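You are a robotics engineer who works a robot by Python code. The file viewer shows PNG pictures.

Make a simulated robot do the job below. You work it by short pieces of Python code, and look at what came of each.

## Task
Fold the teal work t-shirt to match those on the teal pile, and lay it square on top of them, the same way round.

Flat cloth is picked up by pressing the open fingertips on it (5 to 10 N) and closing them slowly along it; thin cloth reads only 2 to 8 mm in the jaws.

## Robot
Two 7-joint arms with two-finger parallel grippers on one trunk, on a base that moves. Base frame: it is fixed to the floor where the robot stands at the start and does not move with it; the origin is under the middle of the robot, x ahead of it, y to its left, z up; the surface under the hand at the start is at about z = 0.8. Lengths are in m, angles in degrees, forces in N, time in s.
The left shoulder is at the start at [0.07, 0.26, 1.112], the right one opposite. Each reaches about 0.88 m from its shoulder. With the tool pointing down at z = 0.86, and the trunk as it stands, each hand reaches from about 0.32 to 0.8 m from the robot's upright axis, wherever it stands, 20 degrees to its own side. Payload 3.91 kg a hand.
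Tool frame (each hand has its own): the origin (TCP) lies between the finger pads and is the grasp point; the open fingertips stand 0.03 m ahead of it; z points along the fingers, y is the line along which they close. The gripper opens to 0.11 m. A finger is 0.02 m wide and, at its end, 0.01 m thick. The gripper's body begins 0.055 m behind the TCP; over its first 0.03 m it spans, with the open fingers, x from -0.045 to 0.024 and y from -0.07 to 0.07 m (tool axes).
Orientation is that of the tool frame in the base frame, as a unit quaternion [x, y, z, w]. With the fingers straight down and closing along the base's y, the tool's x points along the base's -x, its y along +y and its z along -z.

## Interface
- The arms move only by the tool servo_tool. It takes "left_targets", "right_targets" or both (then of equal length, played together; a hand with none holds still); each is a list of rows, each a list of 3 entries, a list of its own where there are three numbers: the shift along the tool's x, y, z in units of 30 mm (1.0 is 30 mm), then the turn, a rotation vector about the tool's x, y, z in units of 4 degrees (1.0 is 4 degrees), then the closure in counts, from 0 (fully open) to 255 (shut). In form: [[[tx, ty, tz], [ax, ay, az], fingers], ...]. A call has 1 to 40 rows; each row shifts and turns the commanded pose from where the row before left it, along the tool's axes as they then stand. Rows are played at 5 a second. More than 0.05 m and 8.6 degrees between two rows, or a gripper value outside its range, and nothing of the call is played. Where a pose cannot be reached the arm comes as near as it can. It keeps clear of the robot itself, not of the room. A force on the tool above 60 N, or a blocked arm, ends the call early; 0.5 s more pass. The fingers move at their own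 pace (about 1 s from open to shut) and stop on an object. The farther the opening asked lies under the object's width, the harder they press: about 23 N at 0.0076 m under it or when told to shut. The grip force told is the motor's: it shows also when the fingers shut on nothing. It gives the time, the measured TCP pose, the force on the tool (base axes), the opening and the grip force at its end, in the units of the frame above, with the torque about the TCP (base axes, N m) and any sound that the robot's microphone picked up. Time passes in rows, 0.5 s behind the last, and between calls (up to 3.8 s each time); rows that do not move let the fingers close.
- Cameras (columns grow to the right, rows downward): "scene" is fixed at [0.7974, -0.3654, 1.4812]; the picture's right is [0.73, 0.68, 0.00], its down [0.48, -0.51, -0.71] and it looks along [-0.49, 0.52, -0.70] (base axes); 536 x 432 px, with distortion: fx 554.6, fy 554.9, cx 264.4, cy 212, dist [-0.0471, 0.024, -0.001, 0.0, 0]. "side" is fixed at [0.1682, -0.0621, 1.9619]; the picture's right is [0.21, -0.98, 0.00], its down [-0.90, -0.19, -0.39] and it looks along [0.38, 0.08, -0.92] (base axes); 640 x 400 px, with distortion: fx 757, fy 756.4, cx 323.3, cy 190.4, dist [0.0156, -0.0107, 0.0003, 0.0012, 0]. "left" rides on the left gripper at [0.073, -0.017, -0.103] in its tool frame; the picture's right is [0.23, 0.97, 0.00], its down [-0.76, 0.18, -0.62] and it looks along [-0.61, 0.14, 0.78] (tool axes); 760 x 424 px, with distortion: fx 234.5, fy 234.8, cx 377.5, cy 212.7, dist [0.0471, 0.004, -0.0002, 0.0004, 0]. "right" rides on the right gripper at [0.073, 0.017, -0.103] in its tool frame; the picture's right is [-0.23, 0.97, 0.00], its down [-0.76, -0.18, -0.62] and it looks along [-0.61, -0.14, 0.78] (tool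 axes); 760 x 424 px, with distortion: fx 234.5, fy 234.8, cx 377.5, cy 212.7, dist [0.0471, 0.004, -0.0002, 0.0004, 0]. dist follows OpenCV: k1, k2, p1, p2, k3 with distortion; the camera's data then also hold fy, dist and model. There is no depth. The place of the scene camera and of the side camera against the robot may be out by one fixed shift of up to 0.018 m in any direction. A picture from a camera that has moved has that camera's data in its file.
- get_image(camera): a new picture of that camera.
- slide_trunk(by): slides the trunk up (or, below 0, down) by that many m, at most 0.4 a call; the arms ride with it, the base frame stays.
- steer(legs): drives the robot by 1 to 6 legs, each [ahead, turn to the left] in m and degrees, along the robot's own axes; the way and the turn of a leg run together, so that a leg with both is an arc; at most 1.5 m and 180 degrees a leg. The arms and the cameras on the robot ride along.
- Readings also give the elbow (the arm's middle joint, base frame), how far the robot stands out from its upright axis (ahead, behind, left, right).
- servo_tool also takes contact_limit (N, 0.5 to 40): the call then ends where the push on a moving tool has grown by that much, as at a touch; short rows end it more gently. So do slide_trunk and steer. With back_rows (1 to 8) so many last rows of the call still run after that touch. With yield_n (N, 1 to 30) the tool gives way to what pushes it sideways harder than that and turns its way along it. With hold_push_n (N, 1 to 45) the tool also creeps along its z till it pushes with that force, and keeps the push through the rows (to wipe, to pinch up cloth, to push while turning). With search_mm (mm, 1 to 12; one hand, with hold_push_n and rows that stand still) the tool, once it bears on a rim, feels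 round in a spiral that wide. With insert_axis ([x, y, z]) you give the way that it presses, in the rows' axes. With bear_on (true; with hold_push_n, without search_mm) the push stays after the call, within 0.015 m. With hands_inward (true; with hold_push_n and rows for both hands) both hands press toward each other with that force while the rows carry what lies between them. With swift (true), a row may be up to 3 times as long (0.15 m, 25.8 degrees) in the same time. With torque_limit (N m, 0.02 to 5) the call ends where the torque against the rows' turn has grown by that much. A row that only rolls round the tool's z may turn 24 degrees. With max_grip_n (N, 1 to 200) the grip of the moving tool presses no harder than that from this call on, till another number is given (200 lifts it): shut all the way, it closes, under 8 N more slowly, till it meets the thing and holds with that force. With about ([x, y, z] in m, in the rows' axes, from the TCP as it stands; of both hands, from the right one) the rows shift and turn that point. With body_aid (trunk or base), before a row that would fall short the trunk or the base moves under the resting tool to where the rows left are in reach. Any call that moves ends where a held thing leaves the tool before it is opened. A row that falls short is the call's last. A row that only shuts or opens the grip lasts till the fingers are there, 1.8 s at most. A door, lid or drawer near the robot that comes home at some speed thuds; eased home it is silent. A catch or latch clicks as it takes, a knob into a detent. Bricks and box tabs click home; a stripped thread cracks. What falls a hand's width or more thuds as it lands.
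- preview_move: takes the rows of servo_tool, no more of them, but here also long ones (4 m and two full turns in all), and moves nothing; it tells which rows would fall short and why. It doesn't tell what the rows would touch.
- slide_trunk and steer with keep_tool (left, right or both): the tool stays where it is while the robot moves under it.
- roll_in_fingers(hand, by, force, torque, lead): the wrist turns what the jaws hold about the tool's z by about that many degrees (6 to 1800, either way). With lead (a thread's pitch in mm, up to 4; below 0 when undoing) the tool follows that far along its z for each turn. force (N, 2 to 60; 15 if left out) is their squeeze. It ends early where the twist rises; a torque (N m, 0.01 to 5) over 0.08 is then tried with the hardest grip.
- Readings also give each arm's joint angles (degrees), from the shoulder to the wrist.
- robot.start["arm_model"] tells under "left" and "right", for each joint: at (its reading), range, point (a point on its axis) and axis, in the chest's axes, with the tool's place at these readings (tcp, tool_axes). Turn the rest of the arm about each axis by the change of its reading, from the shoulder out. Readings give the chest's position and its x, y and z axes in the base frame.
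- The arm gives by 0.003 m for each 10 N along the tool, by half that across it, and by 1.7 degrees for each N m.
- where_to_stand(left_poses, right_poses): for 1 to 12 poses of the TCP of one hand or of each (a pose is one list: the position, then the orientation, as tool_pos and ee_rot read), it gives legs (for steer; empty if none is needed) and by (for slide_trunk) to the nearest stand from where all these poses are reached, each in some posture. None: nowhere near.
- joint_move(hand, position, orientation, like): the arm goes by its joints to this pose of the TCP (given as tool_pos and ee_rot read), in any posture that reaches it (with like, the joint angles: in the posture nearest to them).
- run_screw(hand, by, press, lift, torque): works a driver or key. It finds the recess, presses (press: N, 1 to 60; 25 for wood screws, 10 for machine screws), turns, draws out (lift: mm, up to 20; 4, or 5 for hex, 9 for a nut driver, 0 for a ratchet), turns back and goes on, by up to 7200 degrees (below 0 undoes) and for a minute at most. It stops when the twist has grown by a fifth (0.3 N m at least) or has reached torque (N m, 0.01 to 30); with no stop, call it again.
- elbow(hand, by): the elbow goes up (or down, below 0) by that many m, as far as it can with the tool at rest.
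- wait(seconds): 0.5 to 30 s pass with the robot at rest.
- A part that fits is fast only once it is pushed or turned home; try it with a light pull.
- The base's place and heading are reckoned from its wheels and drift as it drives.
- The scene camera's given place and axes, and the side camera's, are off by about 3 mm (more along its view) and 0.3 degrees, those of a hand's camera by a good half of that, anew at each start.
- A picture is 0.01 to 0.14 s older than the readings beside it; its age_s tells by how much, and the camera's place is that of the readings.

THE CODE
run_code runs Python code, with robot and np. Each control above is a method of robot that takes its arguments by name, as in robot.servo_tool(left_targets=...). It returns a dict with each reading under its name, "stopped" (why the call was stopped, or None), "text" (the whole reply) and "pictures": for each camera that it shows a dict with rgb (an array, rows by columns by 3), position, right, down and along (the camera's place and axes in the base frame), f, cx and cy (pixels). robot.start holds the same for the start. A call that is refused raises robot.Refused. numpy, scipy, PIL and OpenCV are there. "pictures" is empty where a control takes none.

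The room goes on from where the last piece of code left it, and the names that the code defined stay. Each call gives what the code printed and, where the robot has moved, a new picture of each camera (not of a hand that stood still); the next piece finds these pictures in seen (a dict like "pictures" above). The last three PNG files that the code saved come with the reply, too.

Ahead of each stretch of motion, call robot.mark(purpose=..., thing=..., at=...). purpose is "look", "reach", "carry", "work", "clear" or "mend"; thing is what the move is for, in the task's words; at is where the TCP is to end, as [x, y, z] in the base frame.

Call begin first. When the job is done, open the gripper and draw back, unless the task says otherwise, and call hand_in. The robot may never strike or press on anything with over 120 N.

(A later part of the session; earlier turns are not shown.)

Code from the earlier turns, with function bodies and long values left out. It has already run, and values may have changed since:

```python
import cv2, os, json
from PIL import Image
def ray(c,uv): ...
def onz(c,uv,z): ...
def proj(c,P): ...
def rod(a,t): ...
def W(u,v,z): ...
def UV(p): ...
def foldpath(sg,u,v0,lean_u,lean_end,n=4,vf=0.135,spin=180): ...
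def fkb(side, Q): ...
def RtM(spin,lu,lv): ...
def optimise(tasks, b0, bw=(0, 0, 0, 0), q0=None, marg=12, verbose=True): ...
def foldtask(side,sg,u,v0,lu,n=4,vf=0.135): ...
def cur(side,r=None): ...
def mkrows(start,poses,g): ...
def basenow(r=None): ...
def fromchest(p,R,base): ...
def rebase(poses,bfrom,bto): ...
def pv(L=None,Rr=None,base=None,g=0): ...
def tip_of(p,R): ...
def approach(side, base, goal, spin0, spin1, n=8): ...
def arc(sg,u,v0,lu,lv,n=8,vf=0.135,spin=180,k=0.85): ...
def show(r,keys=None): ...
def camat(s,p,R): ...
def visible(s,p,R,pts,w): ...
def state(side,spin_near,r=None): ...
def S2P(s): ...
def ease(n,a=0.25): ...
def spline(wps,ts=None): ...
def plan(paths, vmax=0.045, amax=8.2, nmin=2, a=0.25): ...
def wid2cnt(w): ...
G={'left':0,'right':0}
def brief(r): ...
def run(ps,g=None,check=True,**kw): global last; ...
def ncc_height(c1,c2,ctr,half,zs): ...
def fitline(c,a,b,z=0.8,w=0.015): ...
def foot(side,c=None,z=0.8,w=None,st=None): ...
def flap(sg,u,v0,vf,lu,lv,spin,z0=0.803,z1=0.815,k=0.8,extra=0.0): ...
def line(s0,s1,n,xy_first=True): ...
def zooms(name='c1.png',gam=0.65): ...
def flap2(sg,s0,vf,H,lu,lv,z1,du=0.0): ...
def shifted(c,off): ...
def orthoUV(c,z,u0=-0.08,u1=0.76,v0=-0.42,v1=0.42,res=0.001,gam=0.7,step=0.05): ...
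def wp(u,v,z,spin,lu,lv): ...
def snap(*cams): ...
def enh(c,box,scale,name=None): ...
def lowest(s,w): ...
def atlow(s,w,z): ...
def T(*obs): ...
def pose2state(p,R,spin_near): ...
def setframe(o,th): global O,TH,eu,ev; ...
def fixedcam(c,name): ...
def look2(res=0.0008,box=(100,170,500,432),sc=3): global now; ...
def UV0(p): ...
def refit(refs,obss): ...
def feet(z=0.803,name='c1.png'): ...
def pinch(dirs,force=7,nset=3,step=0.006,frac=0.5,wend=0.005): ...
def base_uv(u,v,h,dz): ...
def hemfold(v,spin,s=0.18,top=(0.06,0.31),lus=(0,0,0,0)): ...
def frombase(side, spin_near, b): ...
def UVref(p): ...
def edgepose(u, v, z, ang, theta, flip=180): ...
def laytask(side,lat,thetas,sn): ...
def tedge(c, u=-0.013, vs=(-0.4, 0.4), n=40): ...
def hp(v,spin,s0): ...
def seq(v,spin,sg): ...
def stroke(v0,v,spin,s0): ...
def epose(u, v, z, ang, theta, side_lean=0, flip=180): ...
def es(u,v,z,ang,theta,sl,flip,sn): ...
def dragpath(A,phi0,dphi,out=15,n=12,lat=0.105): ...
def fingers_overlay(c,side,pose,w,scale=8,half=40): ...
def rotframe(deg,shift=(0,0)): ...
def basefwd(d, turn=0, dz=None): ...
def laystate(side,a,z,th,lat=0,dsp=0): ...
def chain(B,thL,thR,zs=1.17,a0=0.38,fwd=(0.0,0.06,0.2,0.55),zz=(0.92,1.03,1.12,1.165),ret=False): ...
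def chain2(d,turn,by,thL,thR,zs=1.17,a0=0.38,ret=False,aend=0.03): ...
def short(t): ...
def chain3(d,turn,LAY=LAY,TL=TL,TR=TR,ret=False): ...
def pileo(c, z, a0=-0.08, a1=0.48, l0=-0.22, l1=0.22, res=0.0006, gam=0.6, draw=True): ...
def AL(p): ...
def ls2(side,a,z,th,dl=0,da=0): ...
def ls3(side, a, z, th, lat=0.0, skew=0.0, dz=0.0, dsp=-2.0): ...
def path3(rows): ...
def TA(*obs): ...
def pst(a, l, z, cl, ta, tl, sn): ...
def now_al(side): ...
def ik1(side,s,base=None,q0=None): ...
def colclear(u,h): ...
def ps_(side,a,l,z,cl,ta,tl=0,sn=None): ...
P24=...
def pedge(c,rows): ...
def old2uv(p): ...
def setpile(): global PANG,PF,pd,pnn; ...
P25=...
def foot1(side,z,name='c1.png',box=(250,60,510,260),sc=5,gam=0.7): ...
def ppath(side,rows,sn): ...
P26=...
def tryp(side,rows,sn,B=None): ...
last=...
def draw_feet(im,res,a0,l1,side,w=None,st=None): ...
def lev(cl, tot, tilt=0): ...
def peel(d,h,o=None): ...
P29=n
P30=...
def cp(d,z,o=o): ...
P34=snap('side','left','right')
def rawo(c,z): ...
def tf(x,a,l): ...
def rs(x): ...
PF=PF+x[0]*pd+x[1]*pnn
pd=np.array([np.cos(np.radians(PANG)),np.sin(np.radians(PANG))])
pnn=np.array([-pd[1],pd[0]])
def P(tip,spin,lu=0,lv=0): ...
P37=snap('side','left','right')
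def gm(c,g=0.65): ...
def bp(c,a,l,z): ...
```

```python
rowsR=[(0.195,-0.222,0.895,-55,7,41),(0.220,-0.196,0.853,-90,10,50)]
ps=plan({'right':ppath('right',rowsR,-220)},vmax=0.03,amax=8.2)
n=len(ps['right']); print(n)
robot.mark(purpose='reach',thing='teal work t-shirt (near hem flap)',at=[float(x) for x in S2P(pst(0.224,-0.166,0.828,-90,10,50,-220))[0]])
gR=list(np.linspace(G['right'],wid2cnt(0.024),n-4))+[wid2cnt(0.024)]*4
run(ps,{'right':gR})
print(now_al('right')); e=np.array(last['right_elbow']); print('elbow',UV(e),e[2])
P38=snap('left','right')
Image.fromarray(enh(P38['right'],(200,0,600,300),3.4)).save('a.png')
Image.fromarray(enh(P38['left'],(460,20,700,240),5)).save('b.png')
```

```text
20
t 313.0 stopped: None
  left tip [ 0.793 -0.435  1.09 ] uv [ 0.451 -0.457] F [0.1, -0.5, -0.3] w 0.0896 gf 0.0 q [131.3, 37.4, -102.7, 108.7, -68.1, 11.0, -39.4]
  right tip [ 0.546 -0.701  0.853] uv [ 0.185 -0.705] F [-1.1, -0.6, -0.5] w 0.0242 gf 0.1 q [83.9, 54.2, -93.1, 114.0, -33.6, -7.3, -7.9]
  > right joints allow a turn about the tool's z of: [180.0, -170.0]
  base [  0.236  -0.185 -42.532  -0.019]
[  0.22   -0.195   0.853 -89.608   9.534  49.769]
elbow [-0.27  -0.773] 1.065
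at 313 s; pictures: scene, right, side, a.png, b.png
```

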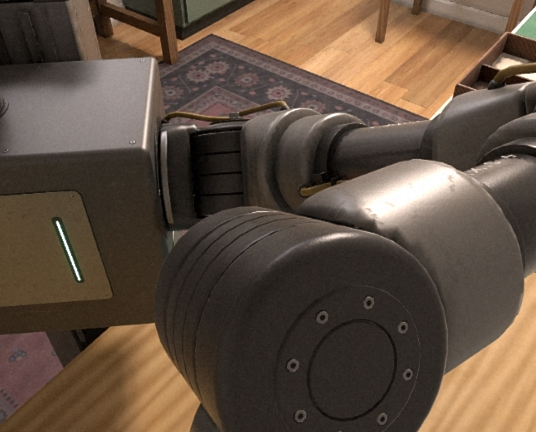

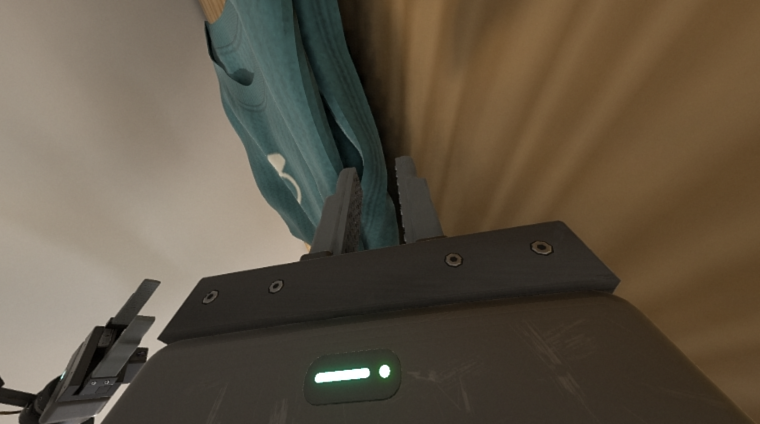

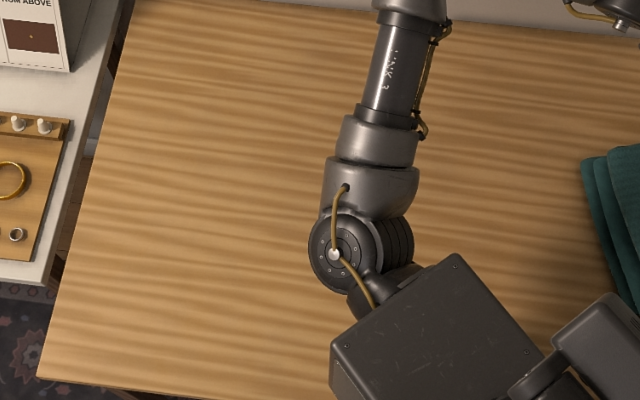

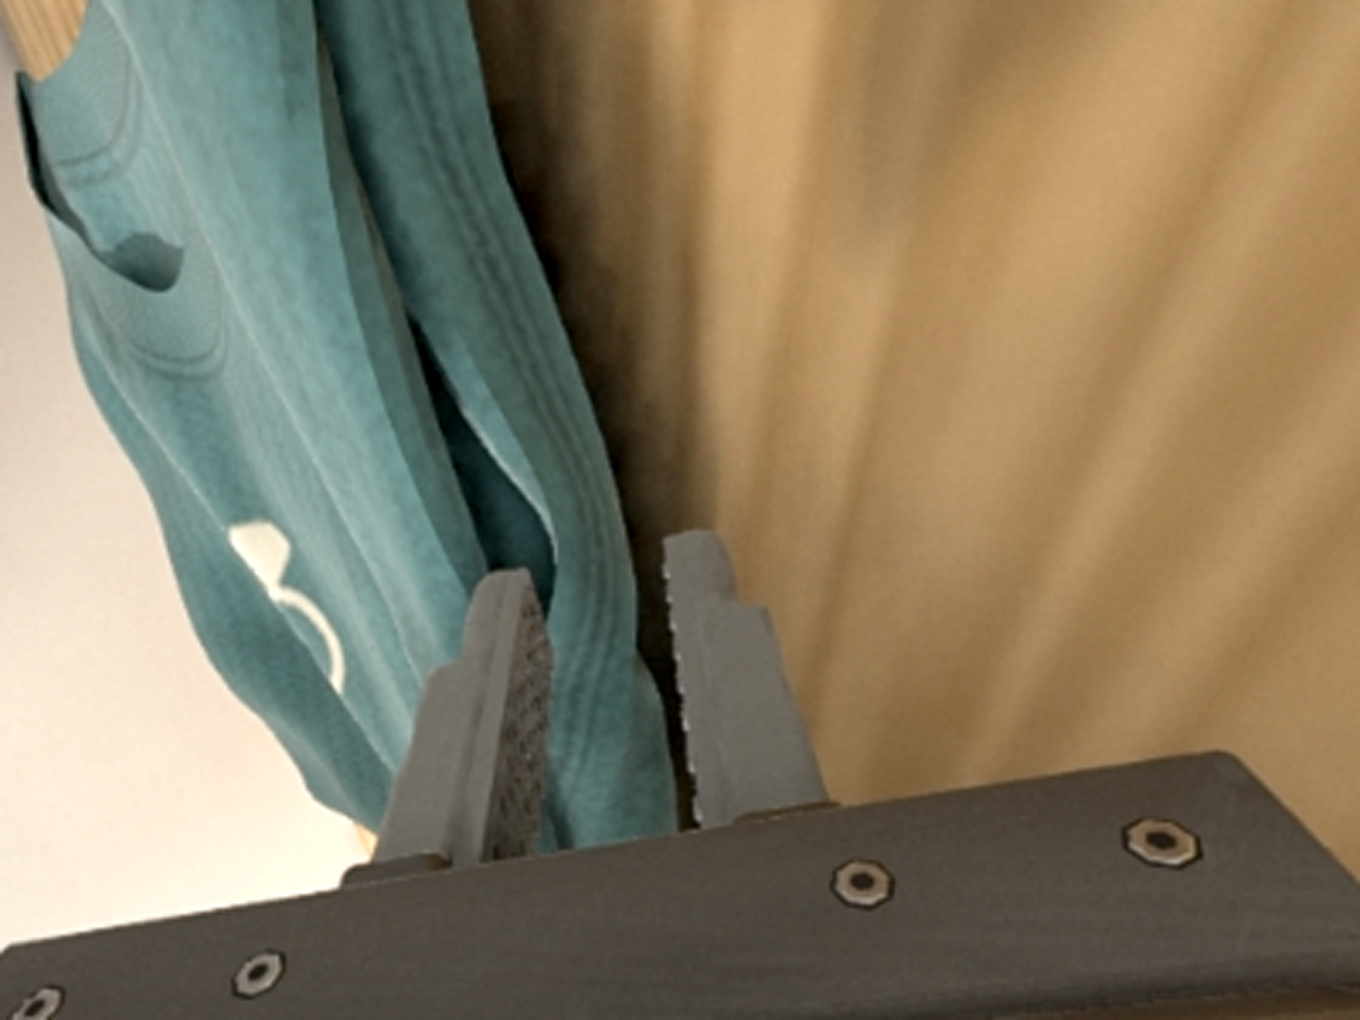

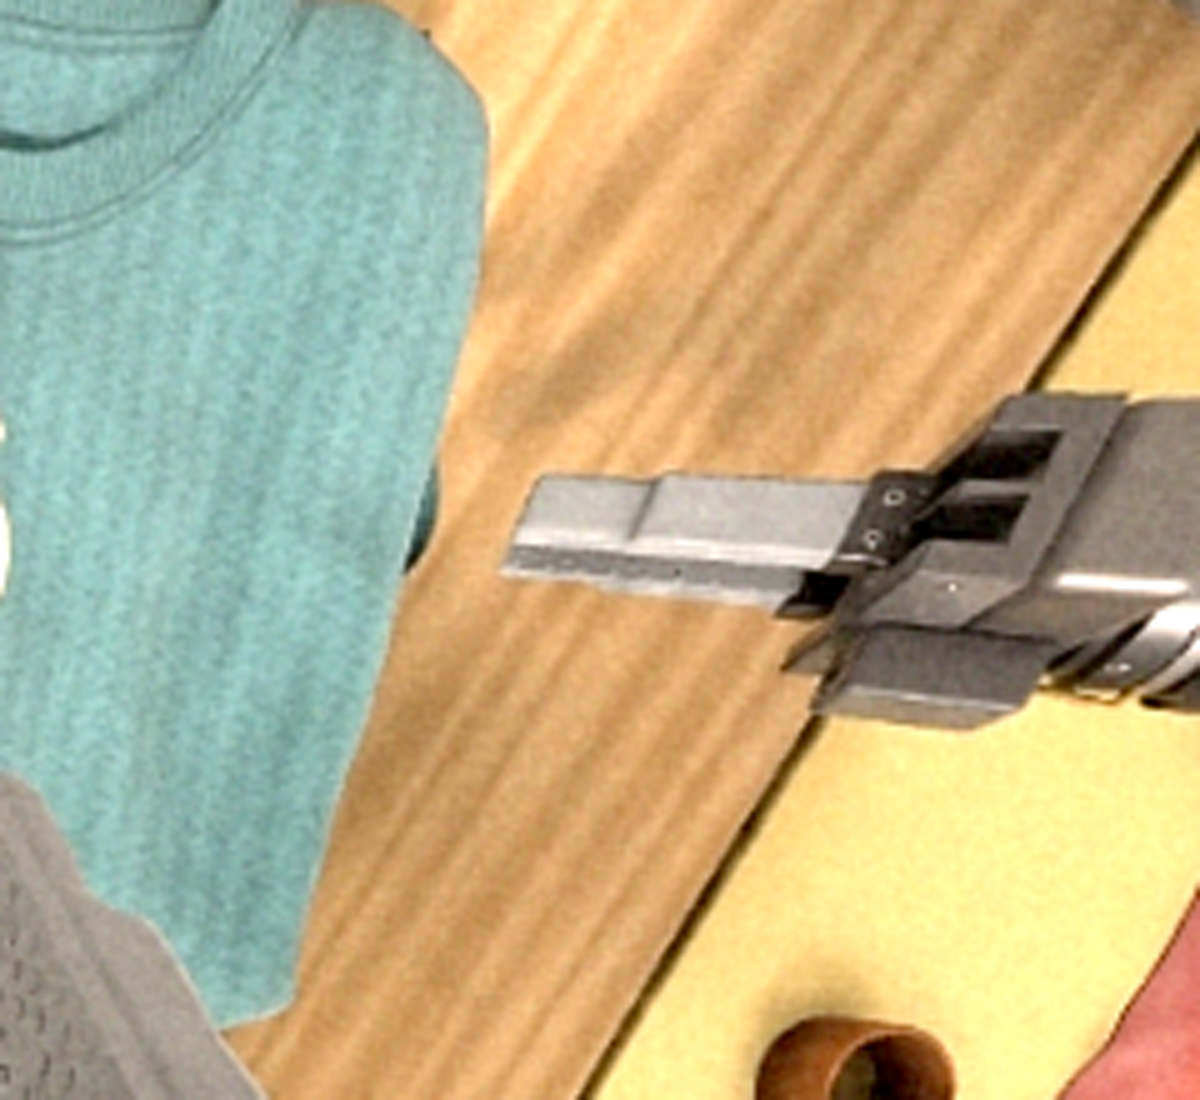

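```python
cR=P38['right']; print('cam',AL(UV(cR['position'])),cR['position'][2])
def hit_a(c,uv,a):
    o=np.array(c['position']); d=ray(c,uv); o2=np.r_[AL(UV(o)),o[2]]; p2=o+d; d2=np.r_[AL(UV(p2)),p2[2]]-o2
    return o2+d2*(a-o2[0])/d2[0]
seam38=[(200+x/3.4,y/3.4) for x,y in [(415,320),(445,375),(465,415),(500,465),(535,510),(552,545),(554,585),(548,630)]]
top38=[(200+x/3.4,y/3.4) for x,y in [(400,300),(420,365),(445,440),(470,520),(487,565)]]
bot38=[(200+x/3.4,y/3.4) for x,y in [(560,320),(590,410),(615,490),(632,570),(637,650),(660,700),(675,800)]]
def onz_al(c,uv,z): p=onz(c,uv,z); return AL(UV(p))
im=pileo(P37['right'],0.845,a0=0.12,a1=0.34,l0=-0.20,l1=-0.12,res=0.0002,draw=False)
for pts,col in ((seam38,(255,255,0)),):
  for uv in pts:
    o=np.array(cR['position']); q=[]
    for z in (0.835,0.84,0.845,0.85,0.855):
        X=onz(cR,uv,z); al=AL(UV(onz(P37['right'],proj(P37['right'],X[None])[0],0.845)))
        cv2.circle(im,(int((al[0]-0.12)/0.0002),int((-0.12-al[1])/0.0002)),2 if z!=0.845 else 4,col,-1)
Image.fromarray(im).save('a.png')
for uv in seam38[-4:]: print('seam',hit_a(cR,uv,0.222))
for uv in top38[-2:]: print('top',hit_a(cR,uv,0.224))
for uv in bot38[2:5]: print('bot',hit_a(cR,uv,0.224))
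im=enh(cR,(280,60,460,240),6)
for st,col in ((pst(0.224,-0.166,0.828,-90,10,50,-220),(255,255,0)),(pst(0.222,-0.178,0.838,-90,10,50,-220),(255,100,0))):
    p,R=S2P(st); w=0.024
    for sg in (-1,1):
        q=np.array([p+R.apply([x,sg*y,0.03]) for x,y in [(-.01,w/2),(.01,w/2),(.01,w/2+.01),(-.01,w/2+.01)]])
        cv2.polylines(im,[np.round((proj(cR,q)-[280,60]+0.5)*6).astype(np.int32)],True,col,1)
Image.fromarray(im).save('b.png')
```

```text
cam [ 0.278 -0.313] 0.9312
seam [ 0.222 -0.141  0.832]
seam [ 0.222 -0.168  0.845]
seam [ 0.222 -0.187  0.858]
seam [ 0.222 -0.202  0.871]
top [ 0.224 -0.134  0.846]
top [ 0.224 -0.167  0.861]
bot [ 0.224 -0.159  0.819]
bot [ 0.224 -0.201  0.85 ]
bot [ 0.224 -0.226  0.87 ]
at 313 s; pictures: a.png, b.png
```

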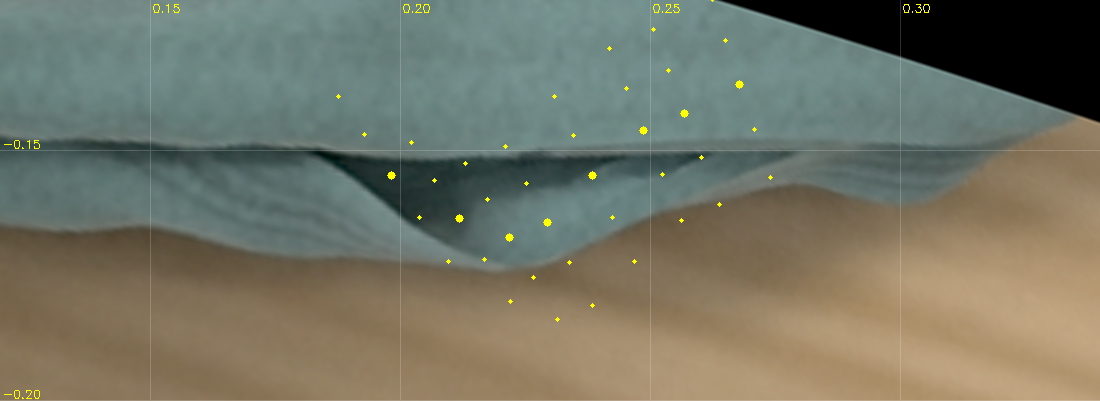

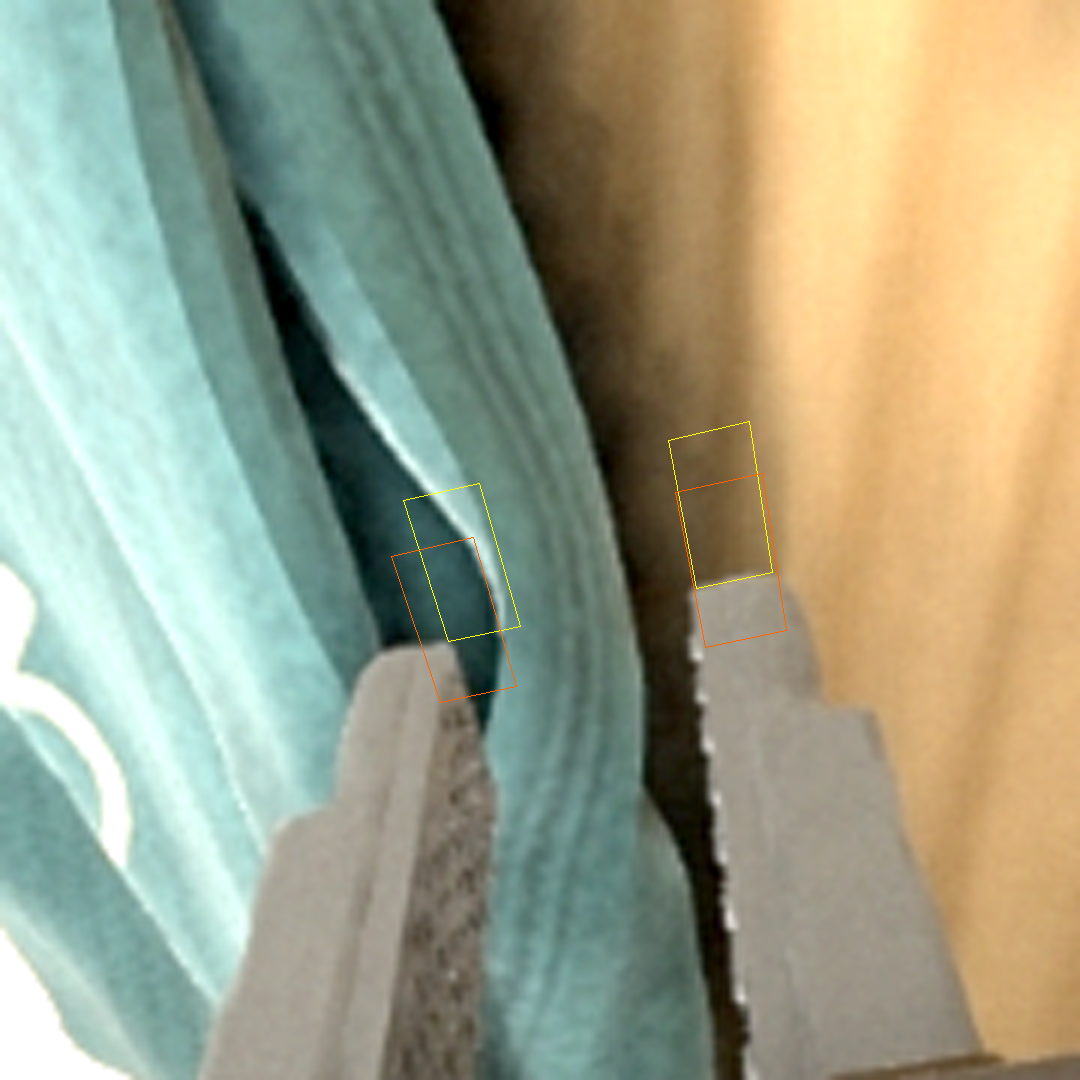

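```python
rows=[(0.219,-0.190,0.855,-90,10,46),(0.218,-0.183,0.853,-90,10,41),(0.219,-0.177,0.846,-90,10,38),(0.220,-0.172,0.838,-90,10,38),(0.221,-0.168,0.832,-90,10,38),(0.221,-0.167,0.830,-90,10,38)]
PR=[S2P(pst(*r,-220)) for r in rows]
run({'right':PR},contact_limit=5)
print(now_al('right'))
n=snap('left','right')
Image.fromarray(enh(n['right'],(270,40,490,260),5)).save('a.png')
Image.fromarray(enh(n['left'],(480,60,640,200),6)).save('b.png')
```

```text
t 315.3 stopped: None
  left tip [ 0.793 -0.435  1.09 ] uv [ 0.451 -0.457] F [0.2, -0.5, -0.5] w 0.0896 gf 0.1 q [131.4, 37.4, -102.7, 108.7, -68.1, 11.0, -39.4]
  right tip [ 0.573 -0.692  0.83 ] uv [ 0.213 -0.698] F [-0.7, -0.2, -0.4] w 0.0242 gf 0.1 q [88.4, 43.3, -95.4, 109.5, -46.0, -12.2, 0.0]
  > right joints allow a turn about the tool's z of: [170.0, -180.0]
  base [  0.236  -0.185 -42.532  -0.019]
[  0.221  -0.167   0.83  -90.082  10.345  38.205]
at 315 s; pictures: scene, right, side, a.png, b.png
```

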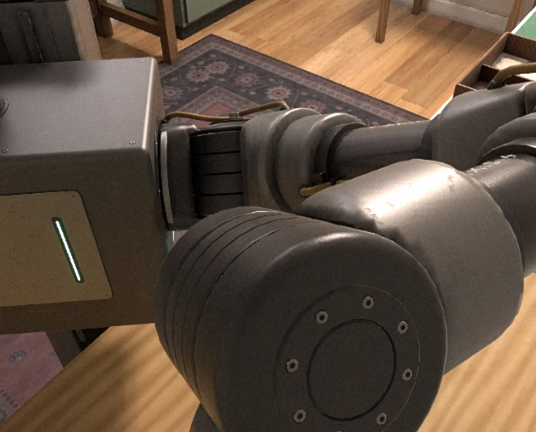

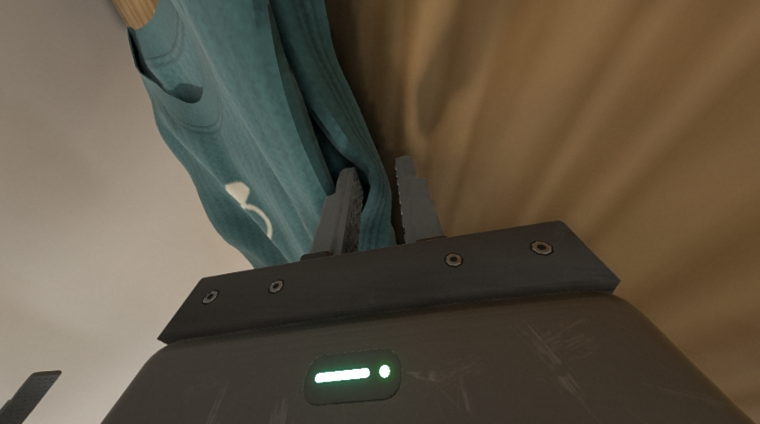

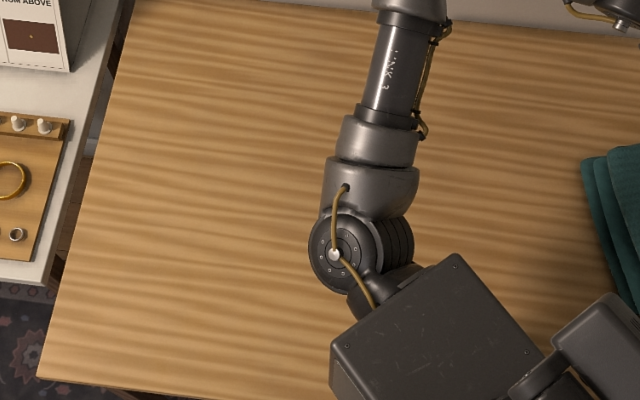

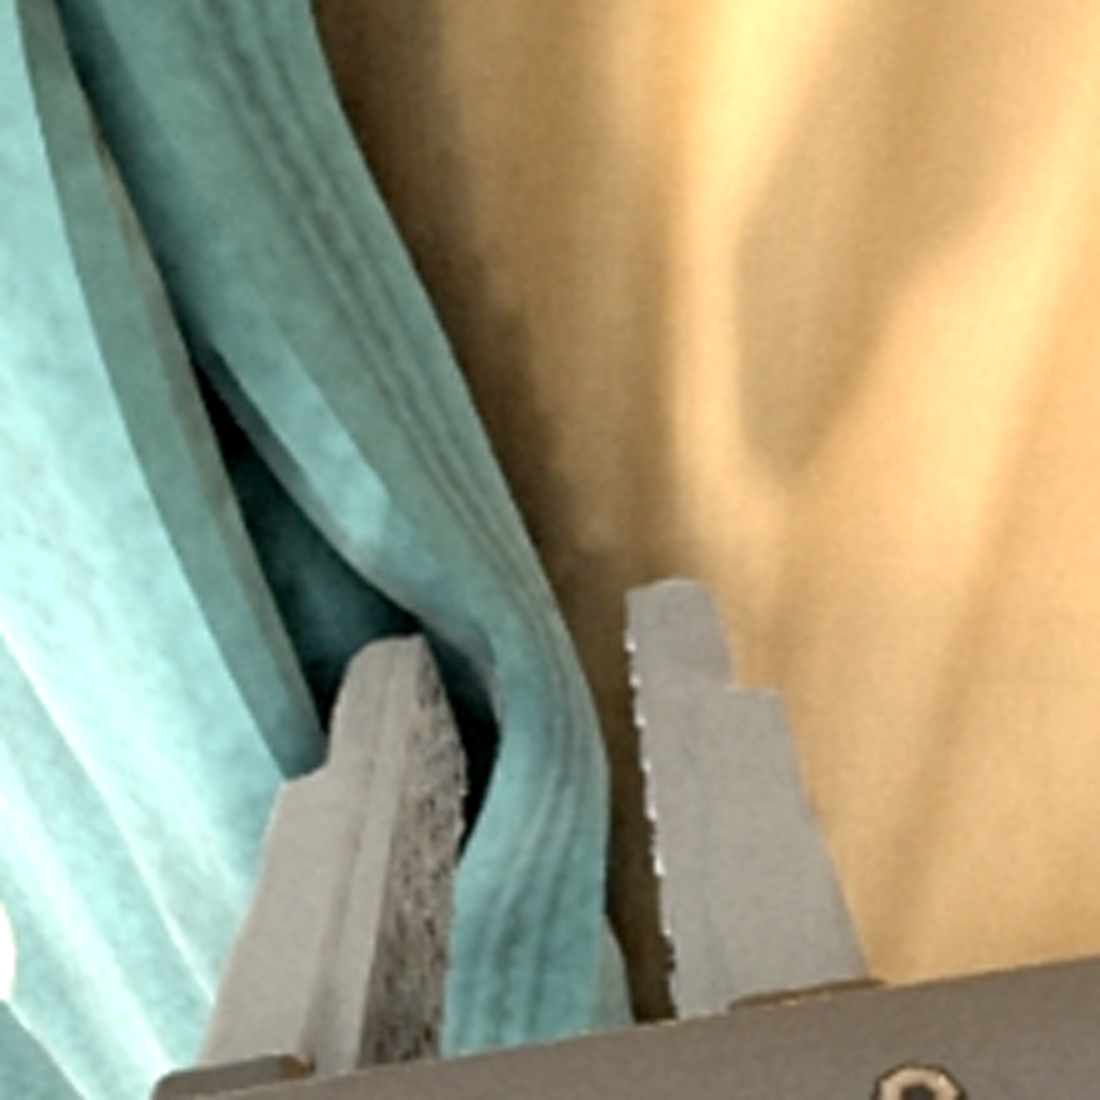

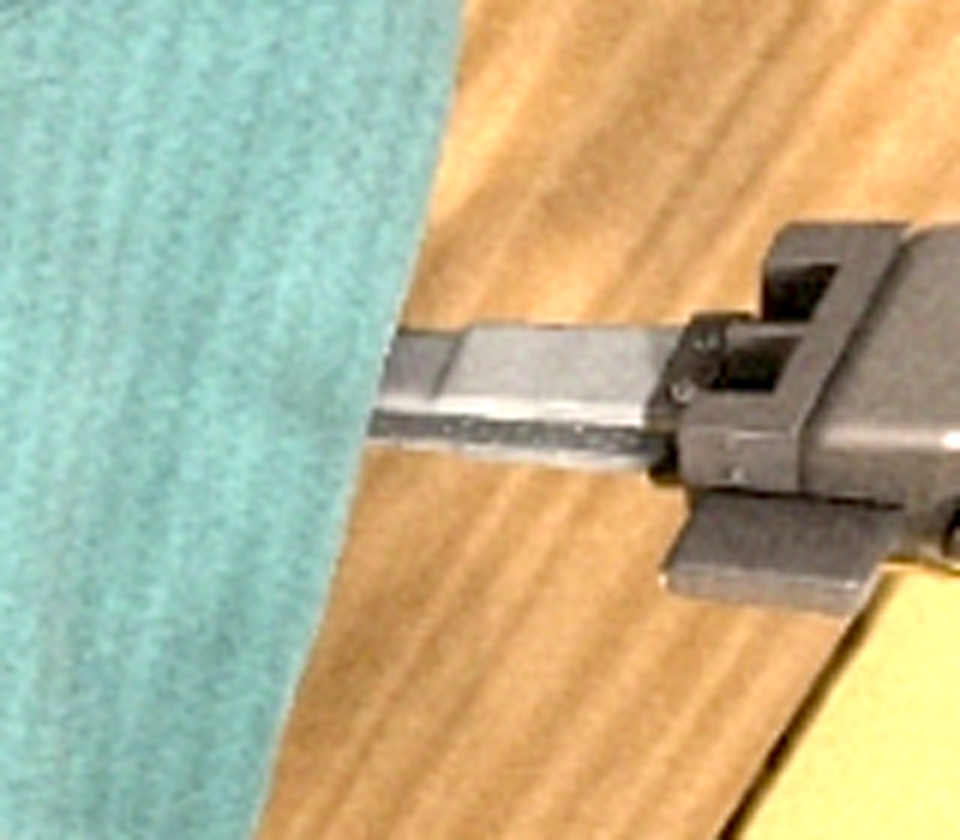

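```python
c=n['right']; p,R=cur('right'); t=tip_of(p,R)
def hit_x(c,uv,x):
    o=R.inv().apply(np.array(c['position'])-t); d=R.inv().apply(ray(c,uv)); return o+d*(x-o[0])/d[0]
for nm,px in (('seam',(470,645)),('seam',(493,680)),('seam',(500,720)),('seam',(492,780)),('seam',(465,850)),('belly',(560,610)),('belly',(595,690)),('belly',(608,780))):
    uv=(270+px[0]/5,40+px[1]/5); print(nm,px,[hit_x(c,uv,x)[1:].round(4).tolist() for x in (0.01,0,-0.01)])
print('y axis',AL(UV(t+R.apply([0,0.01,0])))-AL(UV(t)),R.apply([0,0.01,0])[2], lowest(state('right',-220),0.024))
```

```text
seam (470, 645) [[-0.0057, -0.0094], [-0.0093, 0.0104], [-0.0129, 0.0302]]
seam (493, 680) [[-0.0026, -0.0188], [-0.0057, -0.0005], [-0.0089, 0.0178]]
seam (500, 720) [[-0.0016, -0.0276], [-0.0045, -0.0107], [-0.0075, 0.0062]]
seam (492, 780) [[-0.0021, -0.0385], [-0.0052, -0.0233], [-0.0082, -0.0082]]
seam (465, 850) [[-0.0044, -0.049], [-0.0078, -0.0355], [-0.0112, -0.022]]
belly (560, 610) [[0.0053, -0.0054], [0.0034, 0.015], [0.0015, 0.0355]]
belly (595, 690) [[0.0087, -0.0254], [0.0074, -0.0082], [0.0061, 0.0091]]
belly (608, 780) [[0.0093, -0.0423], [0.0081, -0.0277], [0.0068, -0.0132]]
y axis [-0.    -0.008] -0.006186023370796415 0.8154467635160906
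at 315 s; pictures: none, as the robot has not moved
```

```python
p,R=cur('right'); ws=[0.024,0.019,0.014,0,0,0]; dy=[0,-0.002,-0.004,-0.007,-0.008,-0.008]; dz=[0.003,0.004,0.004,0.004,0.004,0.004]
robot.mark(purpose='work',thing='teal work t-shirt (near hem flap)',at=[float(x) for x in S2P(pst(0.224,-0.10,0.856,-90,10,62,-220))[0]])
run({'right':[(p+R.apply([0,y,z]),R) for y,z in zip(dy,dz)]},{'right':[wid2cnt(w) for w in ws]})
print(now_al('right'))
n=snap('left','right')
Image.fromarray(enh(n['right'],(270,40,490,260),5)).save('a.png')
```

```text
t 316.7 stopped: None
  left tip [ 0.793 -0.435  1.09 ] uv [ 0.451 -0.457] F [0.0, -0.4, -0.3] w 0.0896 gf 0.1 q [131.4, 37.4, -102.7, 108.7, -68.1, 11.0, -39.4]
  right tip [ 0.581 -0.69   0.832] uv [ 0.221 -0.696] F [-1.1, -0.5, -0.8] w 0.0025 gf 22.9 q [88.5, 41.9, -95.1, 108.4, -46.4, -12.1, 0.5]
  > right joints allow a turn about the tool's z of: [170.0, -180.0]
  base [  0.236  -0.185 -42.532  -0.019]
[  0.222  -0.158   0.832 -90.115  10.002  38.139]
at 317 s; pictures: scene, right, side, a.png
```

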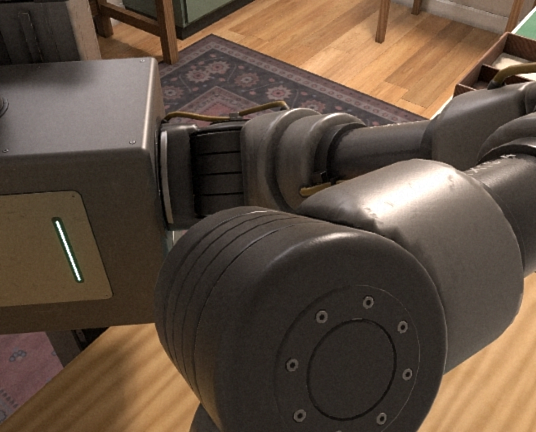

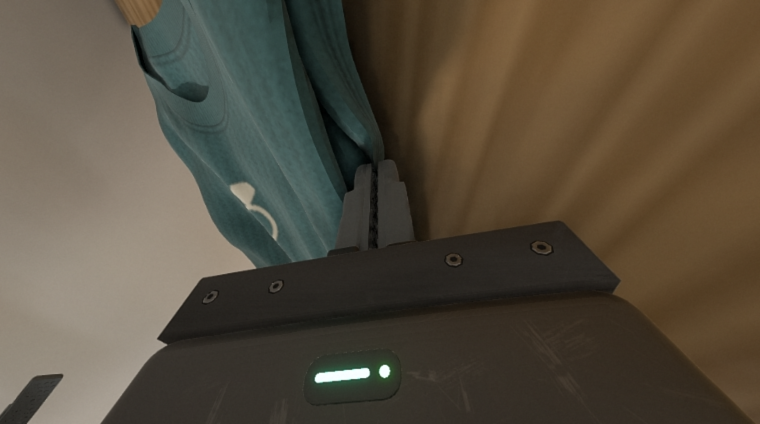

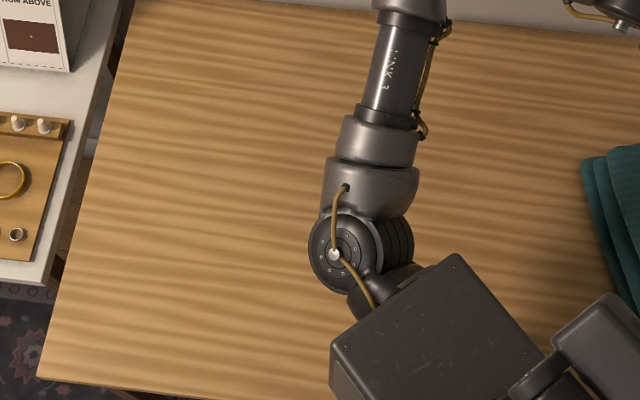

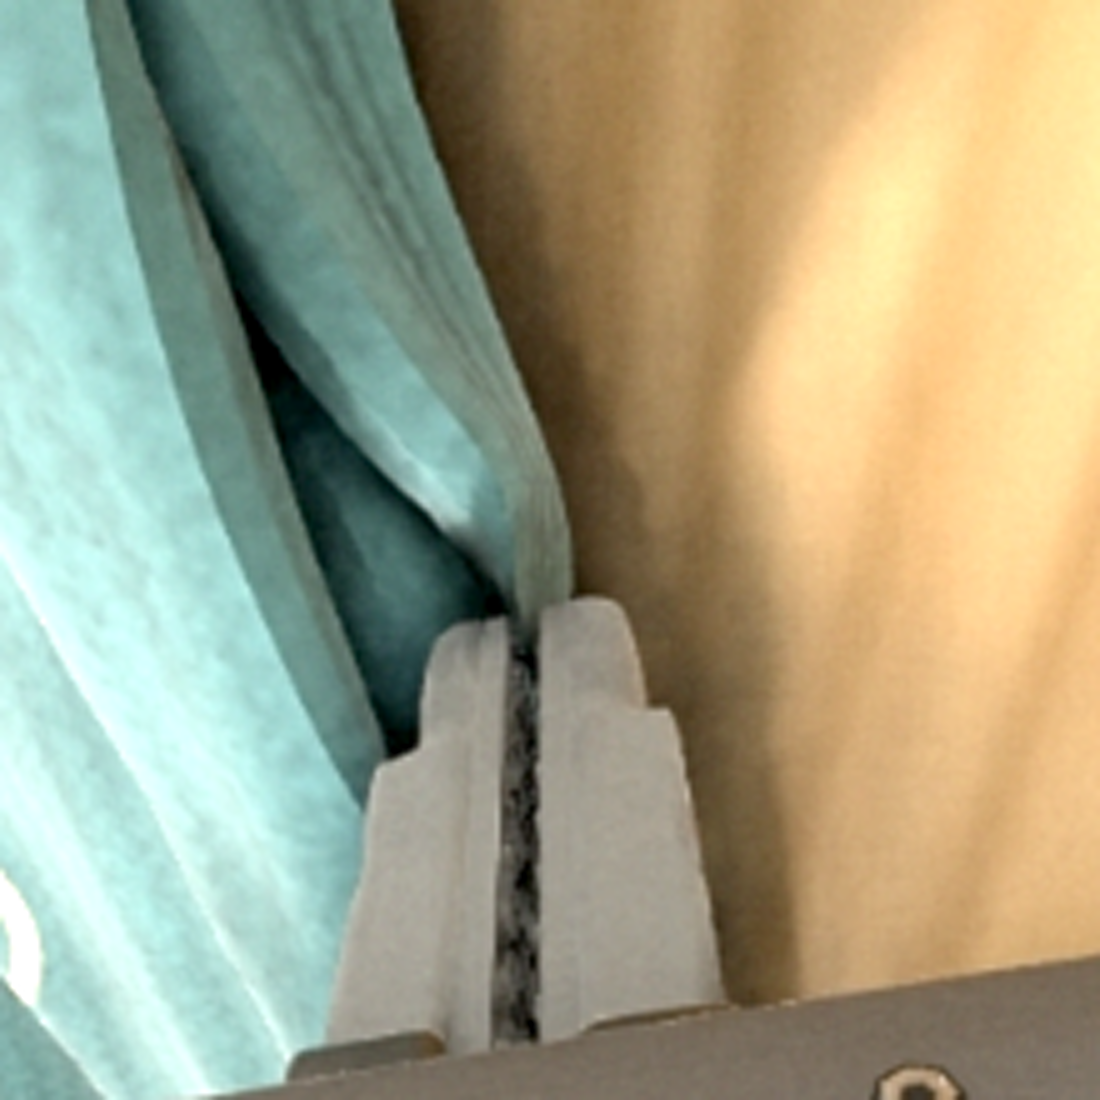

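```python
rows=[(0.222,-0.152,0.836,-90,10,47),(0.222,-0.146,0.843,-90,10,55),(0.223,-0.139,0.852,-90,10,60),(0.223,-0.127,0.856,-90,10,61),(0.224,-0.108,0.857,-90,10,61)]
ps=plan({'right':ppath('right',rows,-220)},vmax=0.009,amax=5); print(len(ps['right']))
run(ps,contact_limit=4)
print(now_al('right')); e=np.array(last['right_elbow']); print('elbow',UV(e),e[2])
n=snap('left','right','side'); P39=n
Image.fromarray(enh(n['right'],(160,0,520,280),3.6)).save('a.png')
Image.fromarray(pileo(n['left'],0.855,res=0.0005)).save('b.png')
```

```text
13
t 319.8 stopped: None
  left tip [ 0.793 -0.435  1.09 ] uv [ 0.451 -0.457] F [0.0, -0.5, -0.6] w 0.0896 gf 0.0 q [131.3, 37.5, -102.7, 108.8, -68.1, 10.9, -39.4]
  right tip [ 0.629 -0.675  0.857] uv [ 0.27  -0.684] F [-1.5, -1.0, -0.2] w 0.0025 gf 22.9 q [76.7, 45.1, -90.1, 105.4, -21.5, -7.4, -12.0]
  > right joints allow a turn about the tool's z of: [190.0, -170.0]
  base [  0.236  -0.185 -42.532  -0.018]
[  0.225  -0.108   0.857 -90.249  10.645  60.695]
elbow [-0.215 -0.771] 1.028
at 320 s; pictures: scene, right, side, a.png, b.png
```

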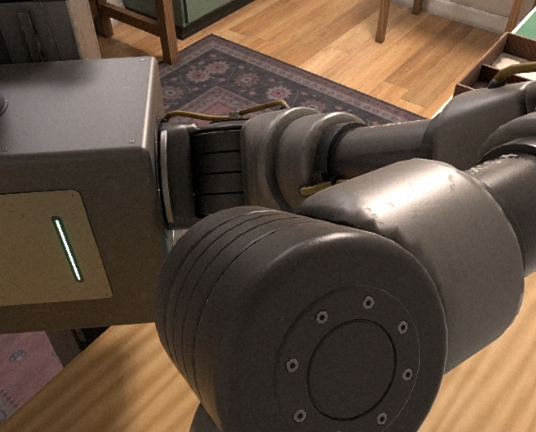

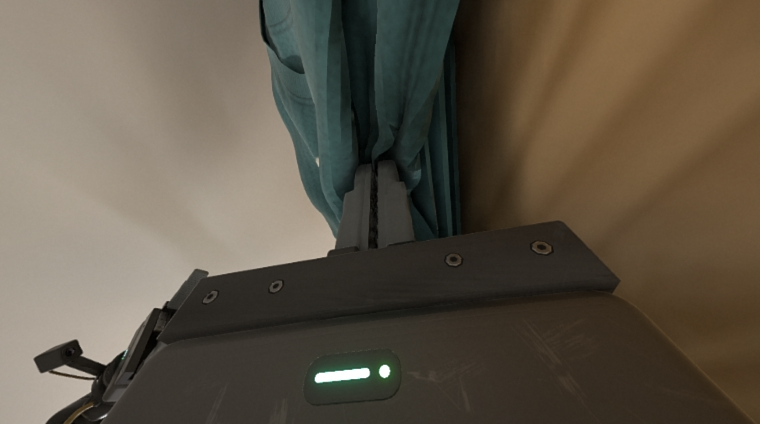

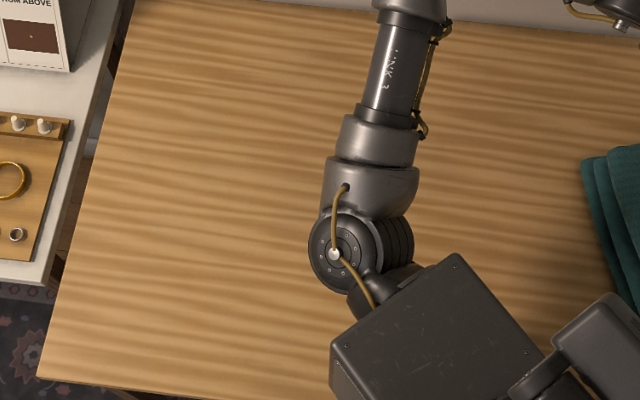

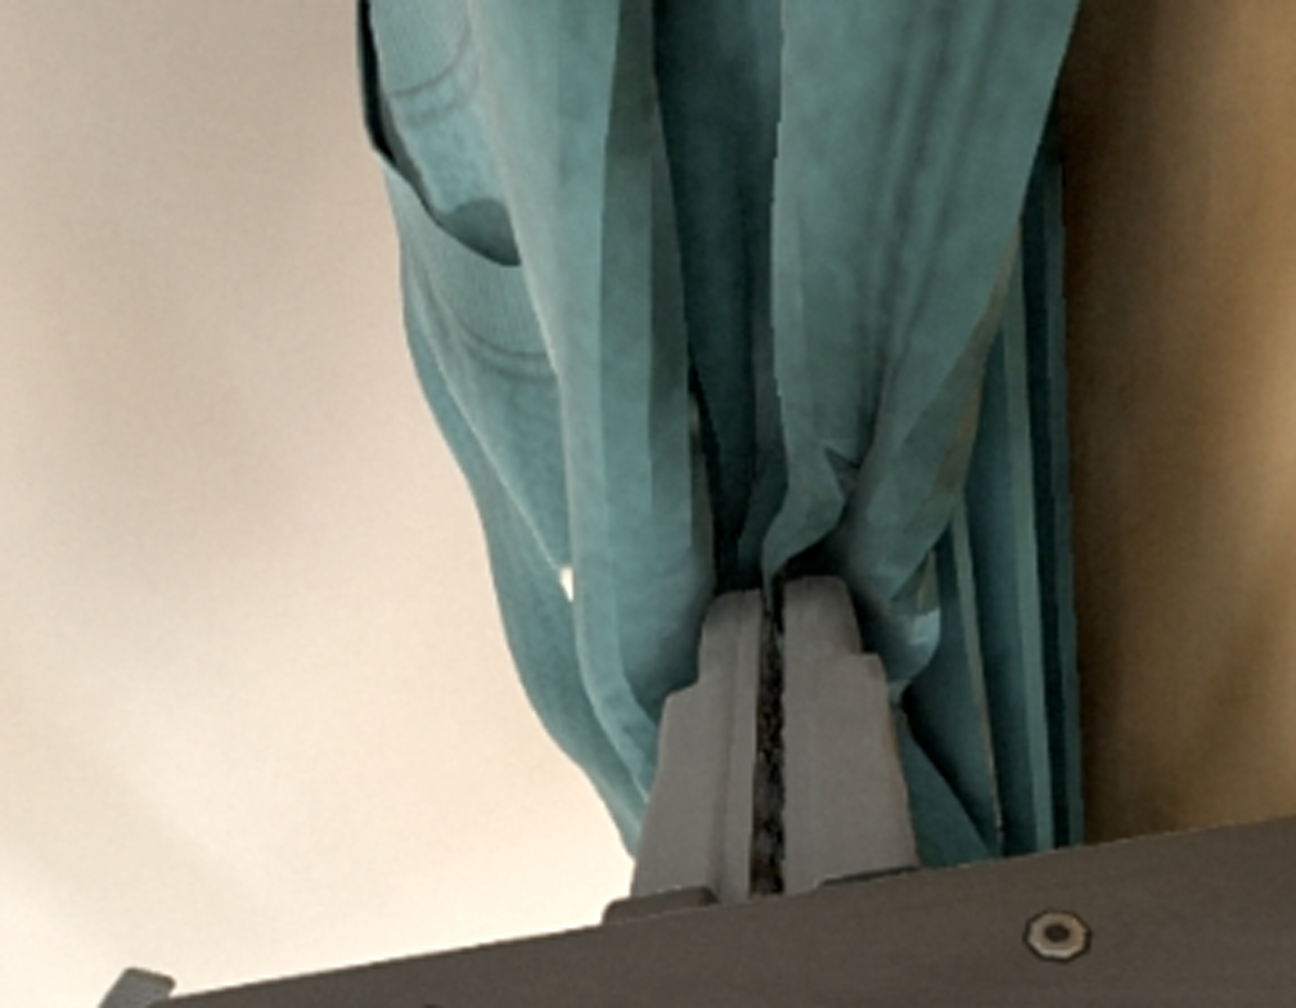

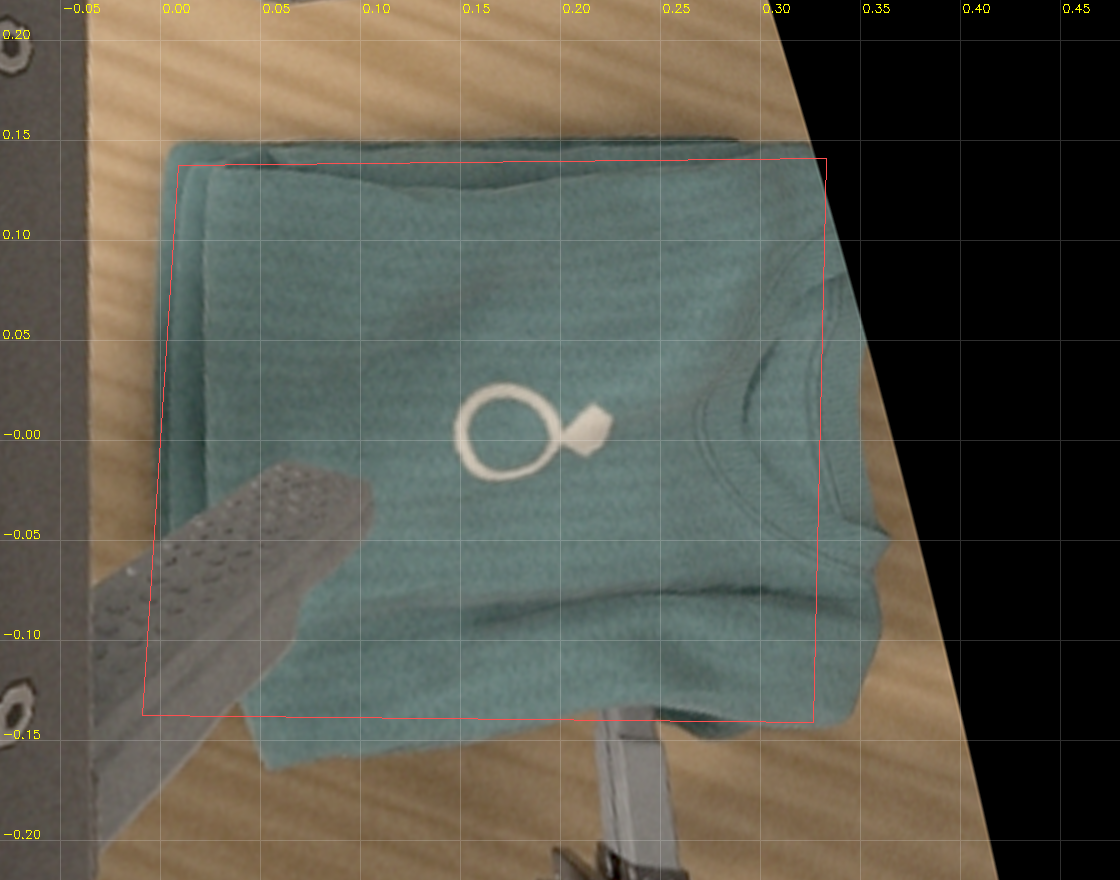

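```python
p,R=S2P(pst(0.225,-0.102,0.854,-90,10,63,-220))
ws=[0,0,0.014,0.02,0.02,0.02]; dy=[0,0,-0.001,-0.006,-0.009,-0.009]
run({'right':[(p+R.apply([0,y,0]),R) for y in dy]},{'right':[wid2cnt(w) for w in ws]})
print(now_al('right'),lowest(state('right',-220),0.02))
n=snap('left','right')
Image.fromarray(enh(n['right'],(200,0,520,280),3.8)).save('a.png')
Image.fromarray(pileo(n['left'],0.865,l1=0.02,res=0.0005)).save('b.png')
```

```text
t 321.7 stopped: None
  left tip [ 0.793 -0.435  1.09 ] uv [ 0.451 -0.457] F [0.1, -0.4, -0.3] w 0.0896 gf 0.0 q [131.2, 37.5, -102.7, 108.8, -68.1, 10.9, -39.4]
  right tip [ 0.639 -0.671  0.862] uv [ 0.28  -0.681] F [-1.5, -0.3, 0.0] w 0.0203 gf 0.1 q [75.4, 44.3, -89.2, 104.1, -19.1, -5.9, -13.2]
  > right joints allow a turn about the tool's z of: [190.0, -170.0]
  base [  0.236  -0.185 -42.532  -0.018]
[  0.225  -0.098   0.862 -89.815  10.159  63.494] 0.843788359821151
at 322 s; pictures: scene, right, side, a.png, b.png
```

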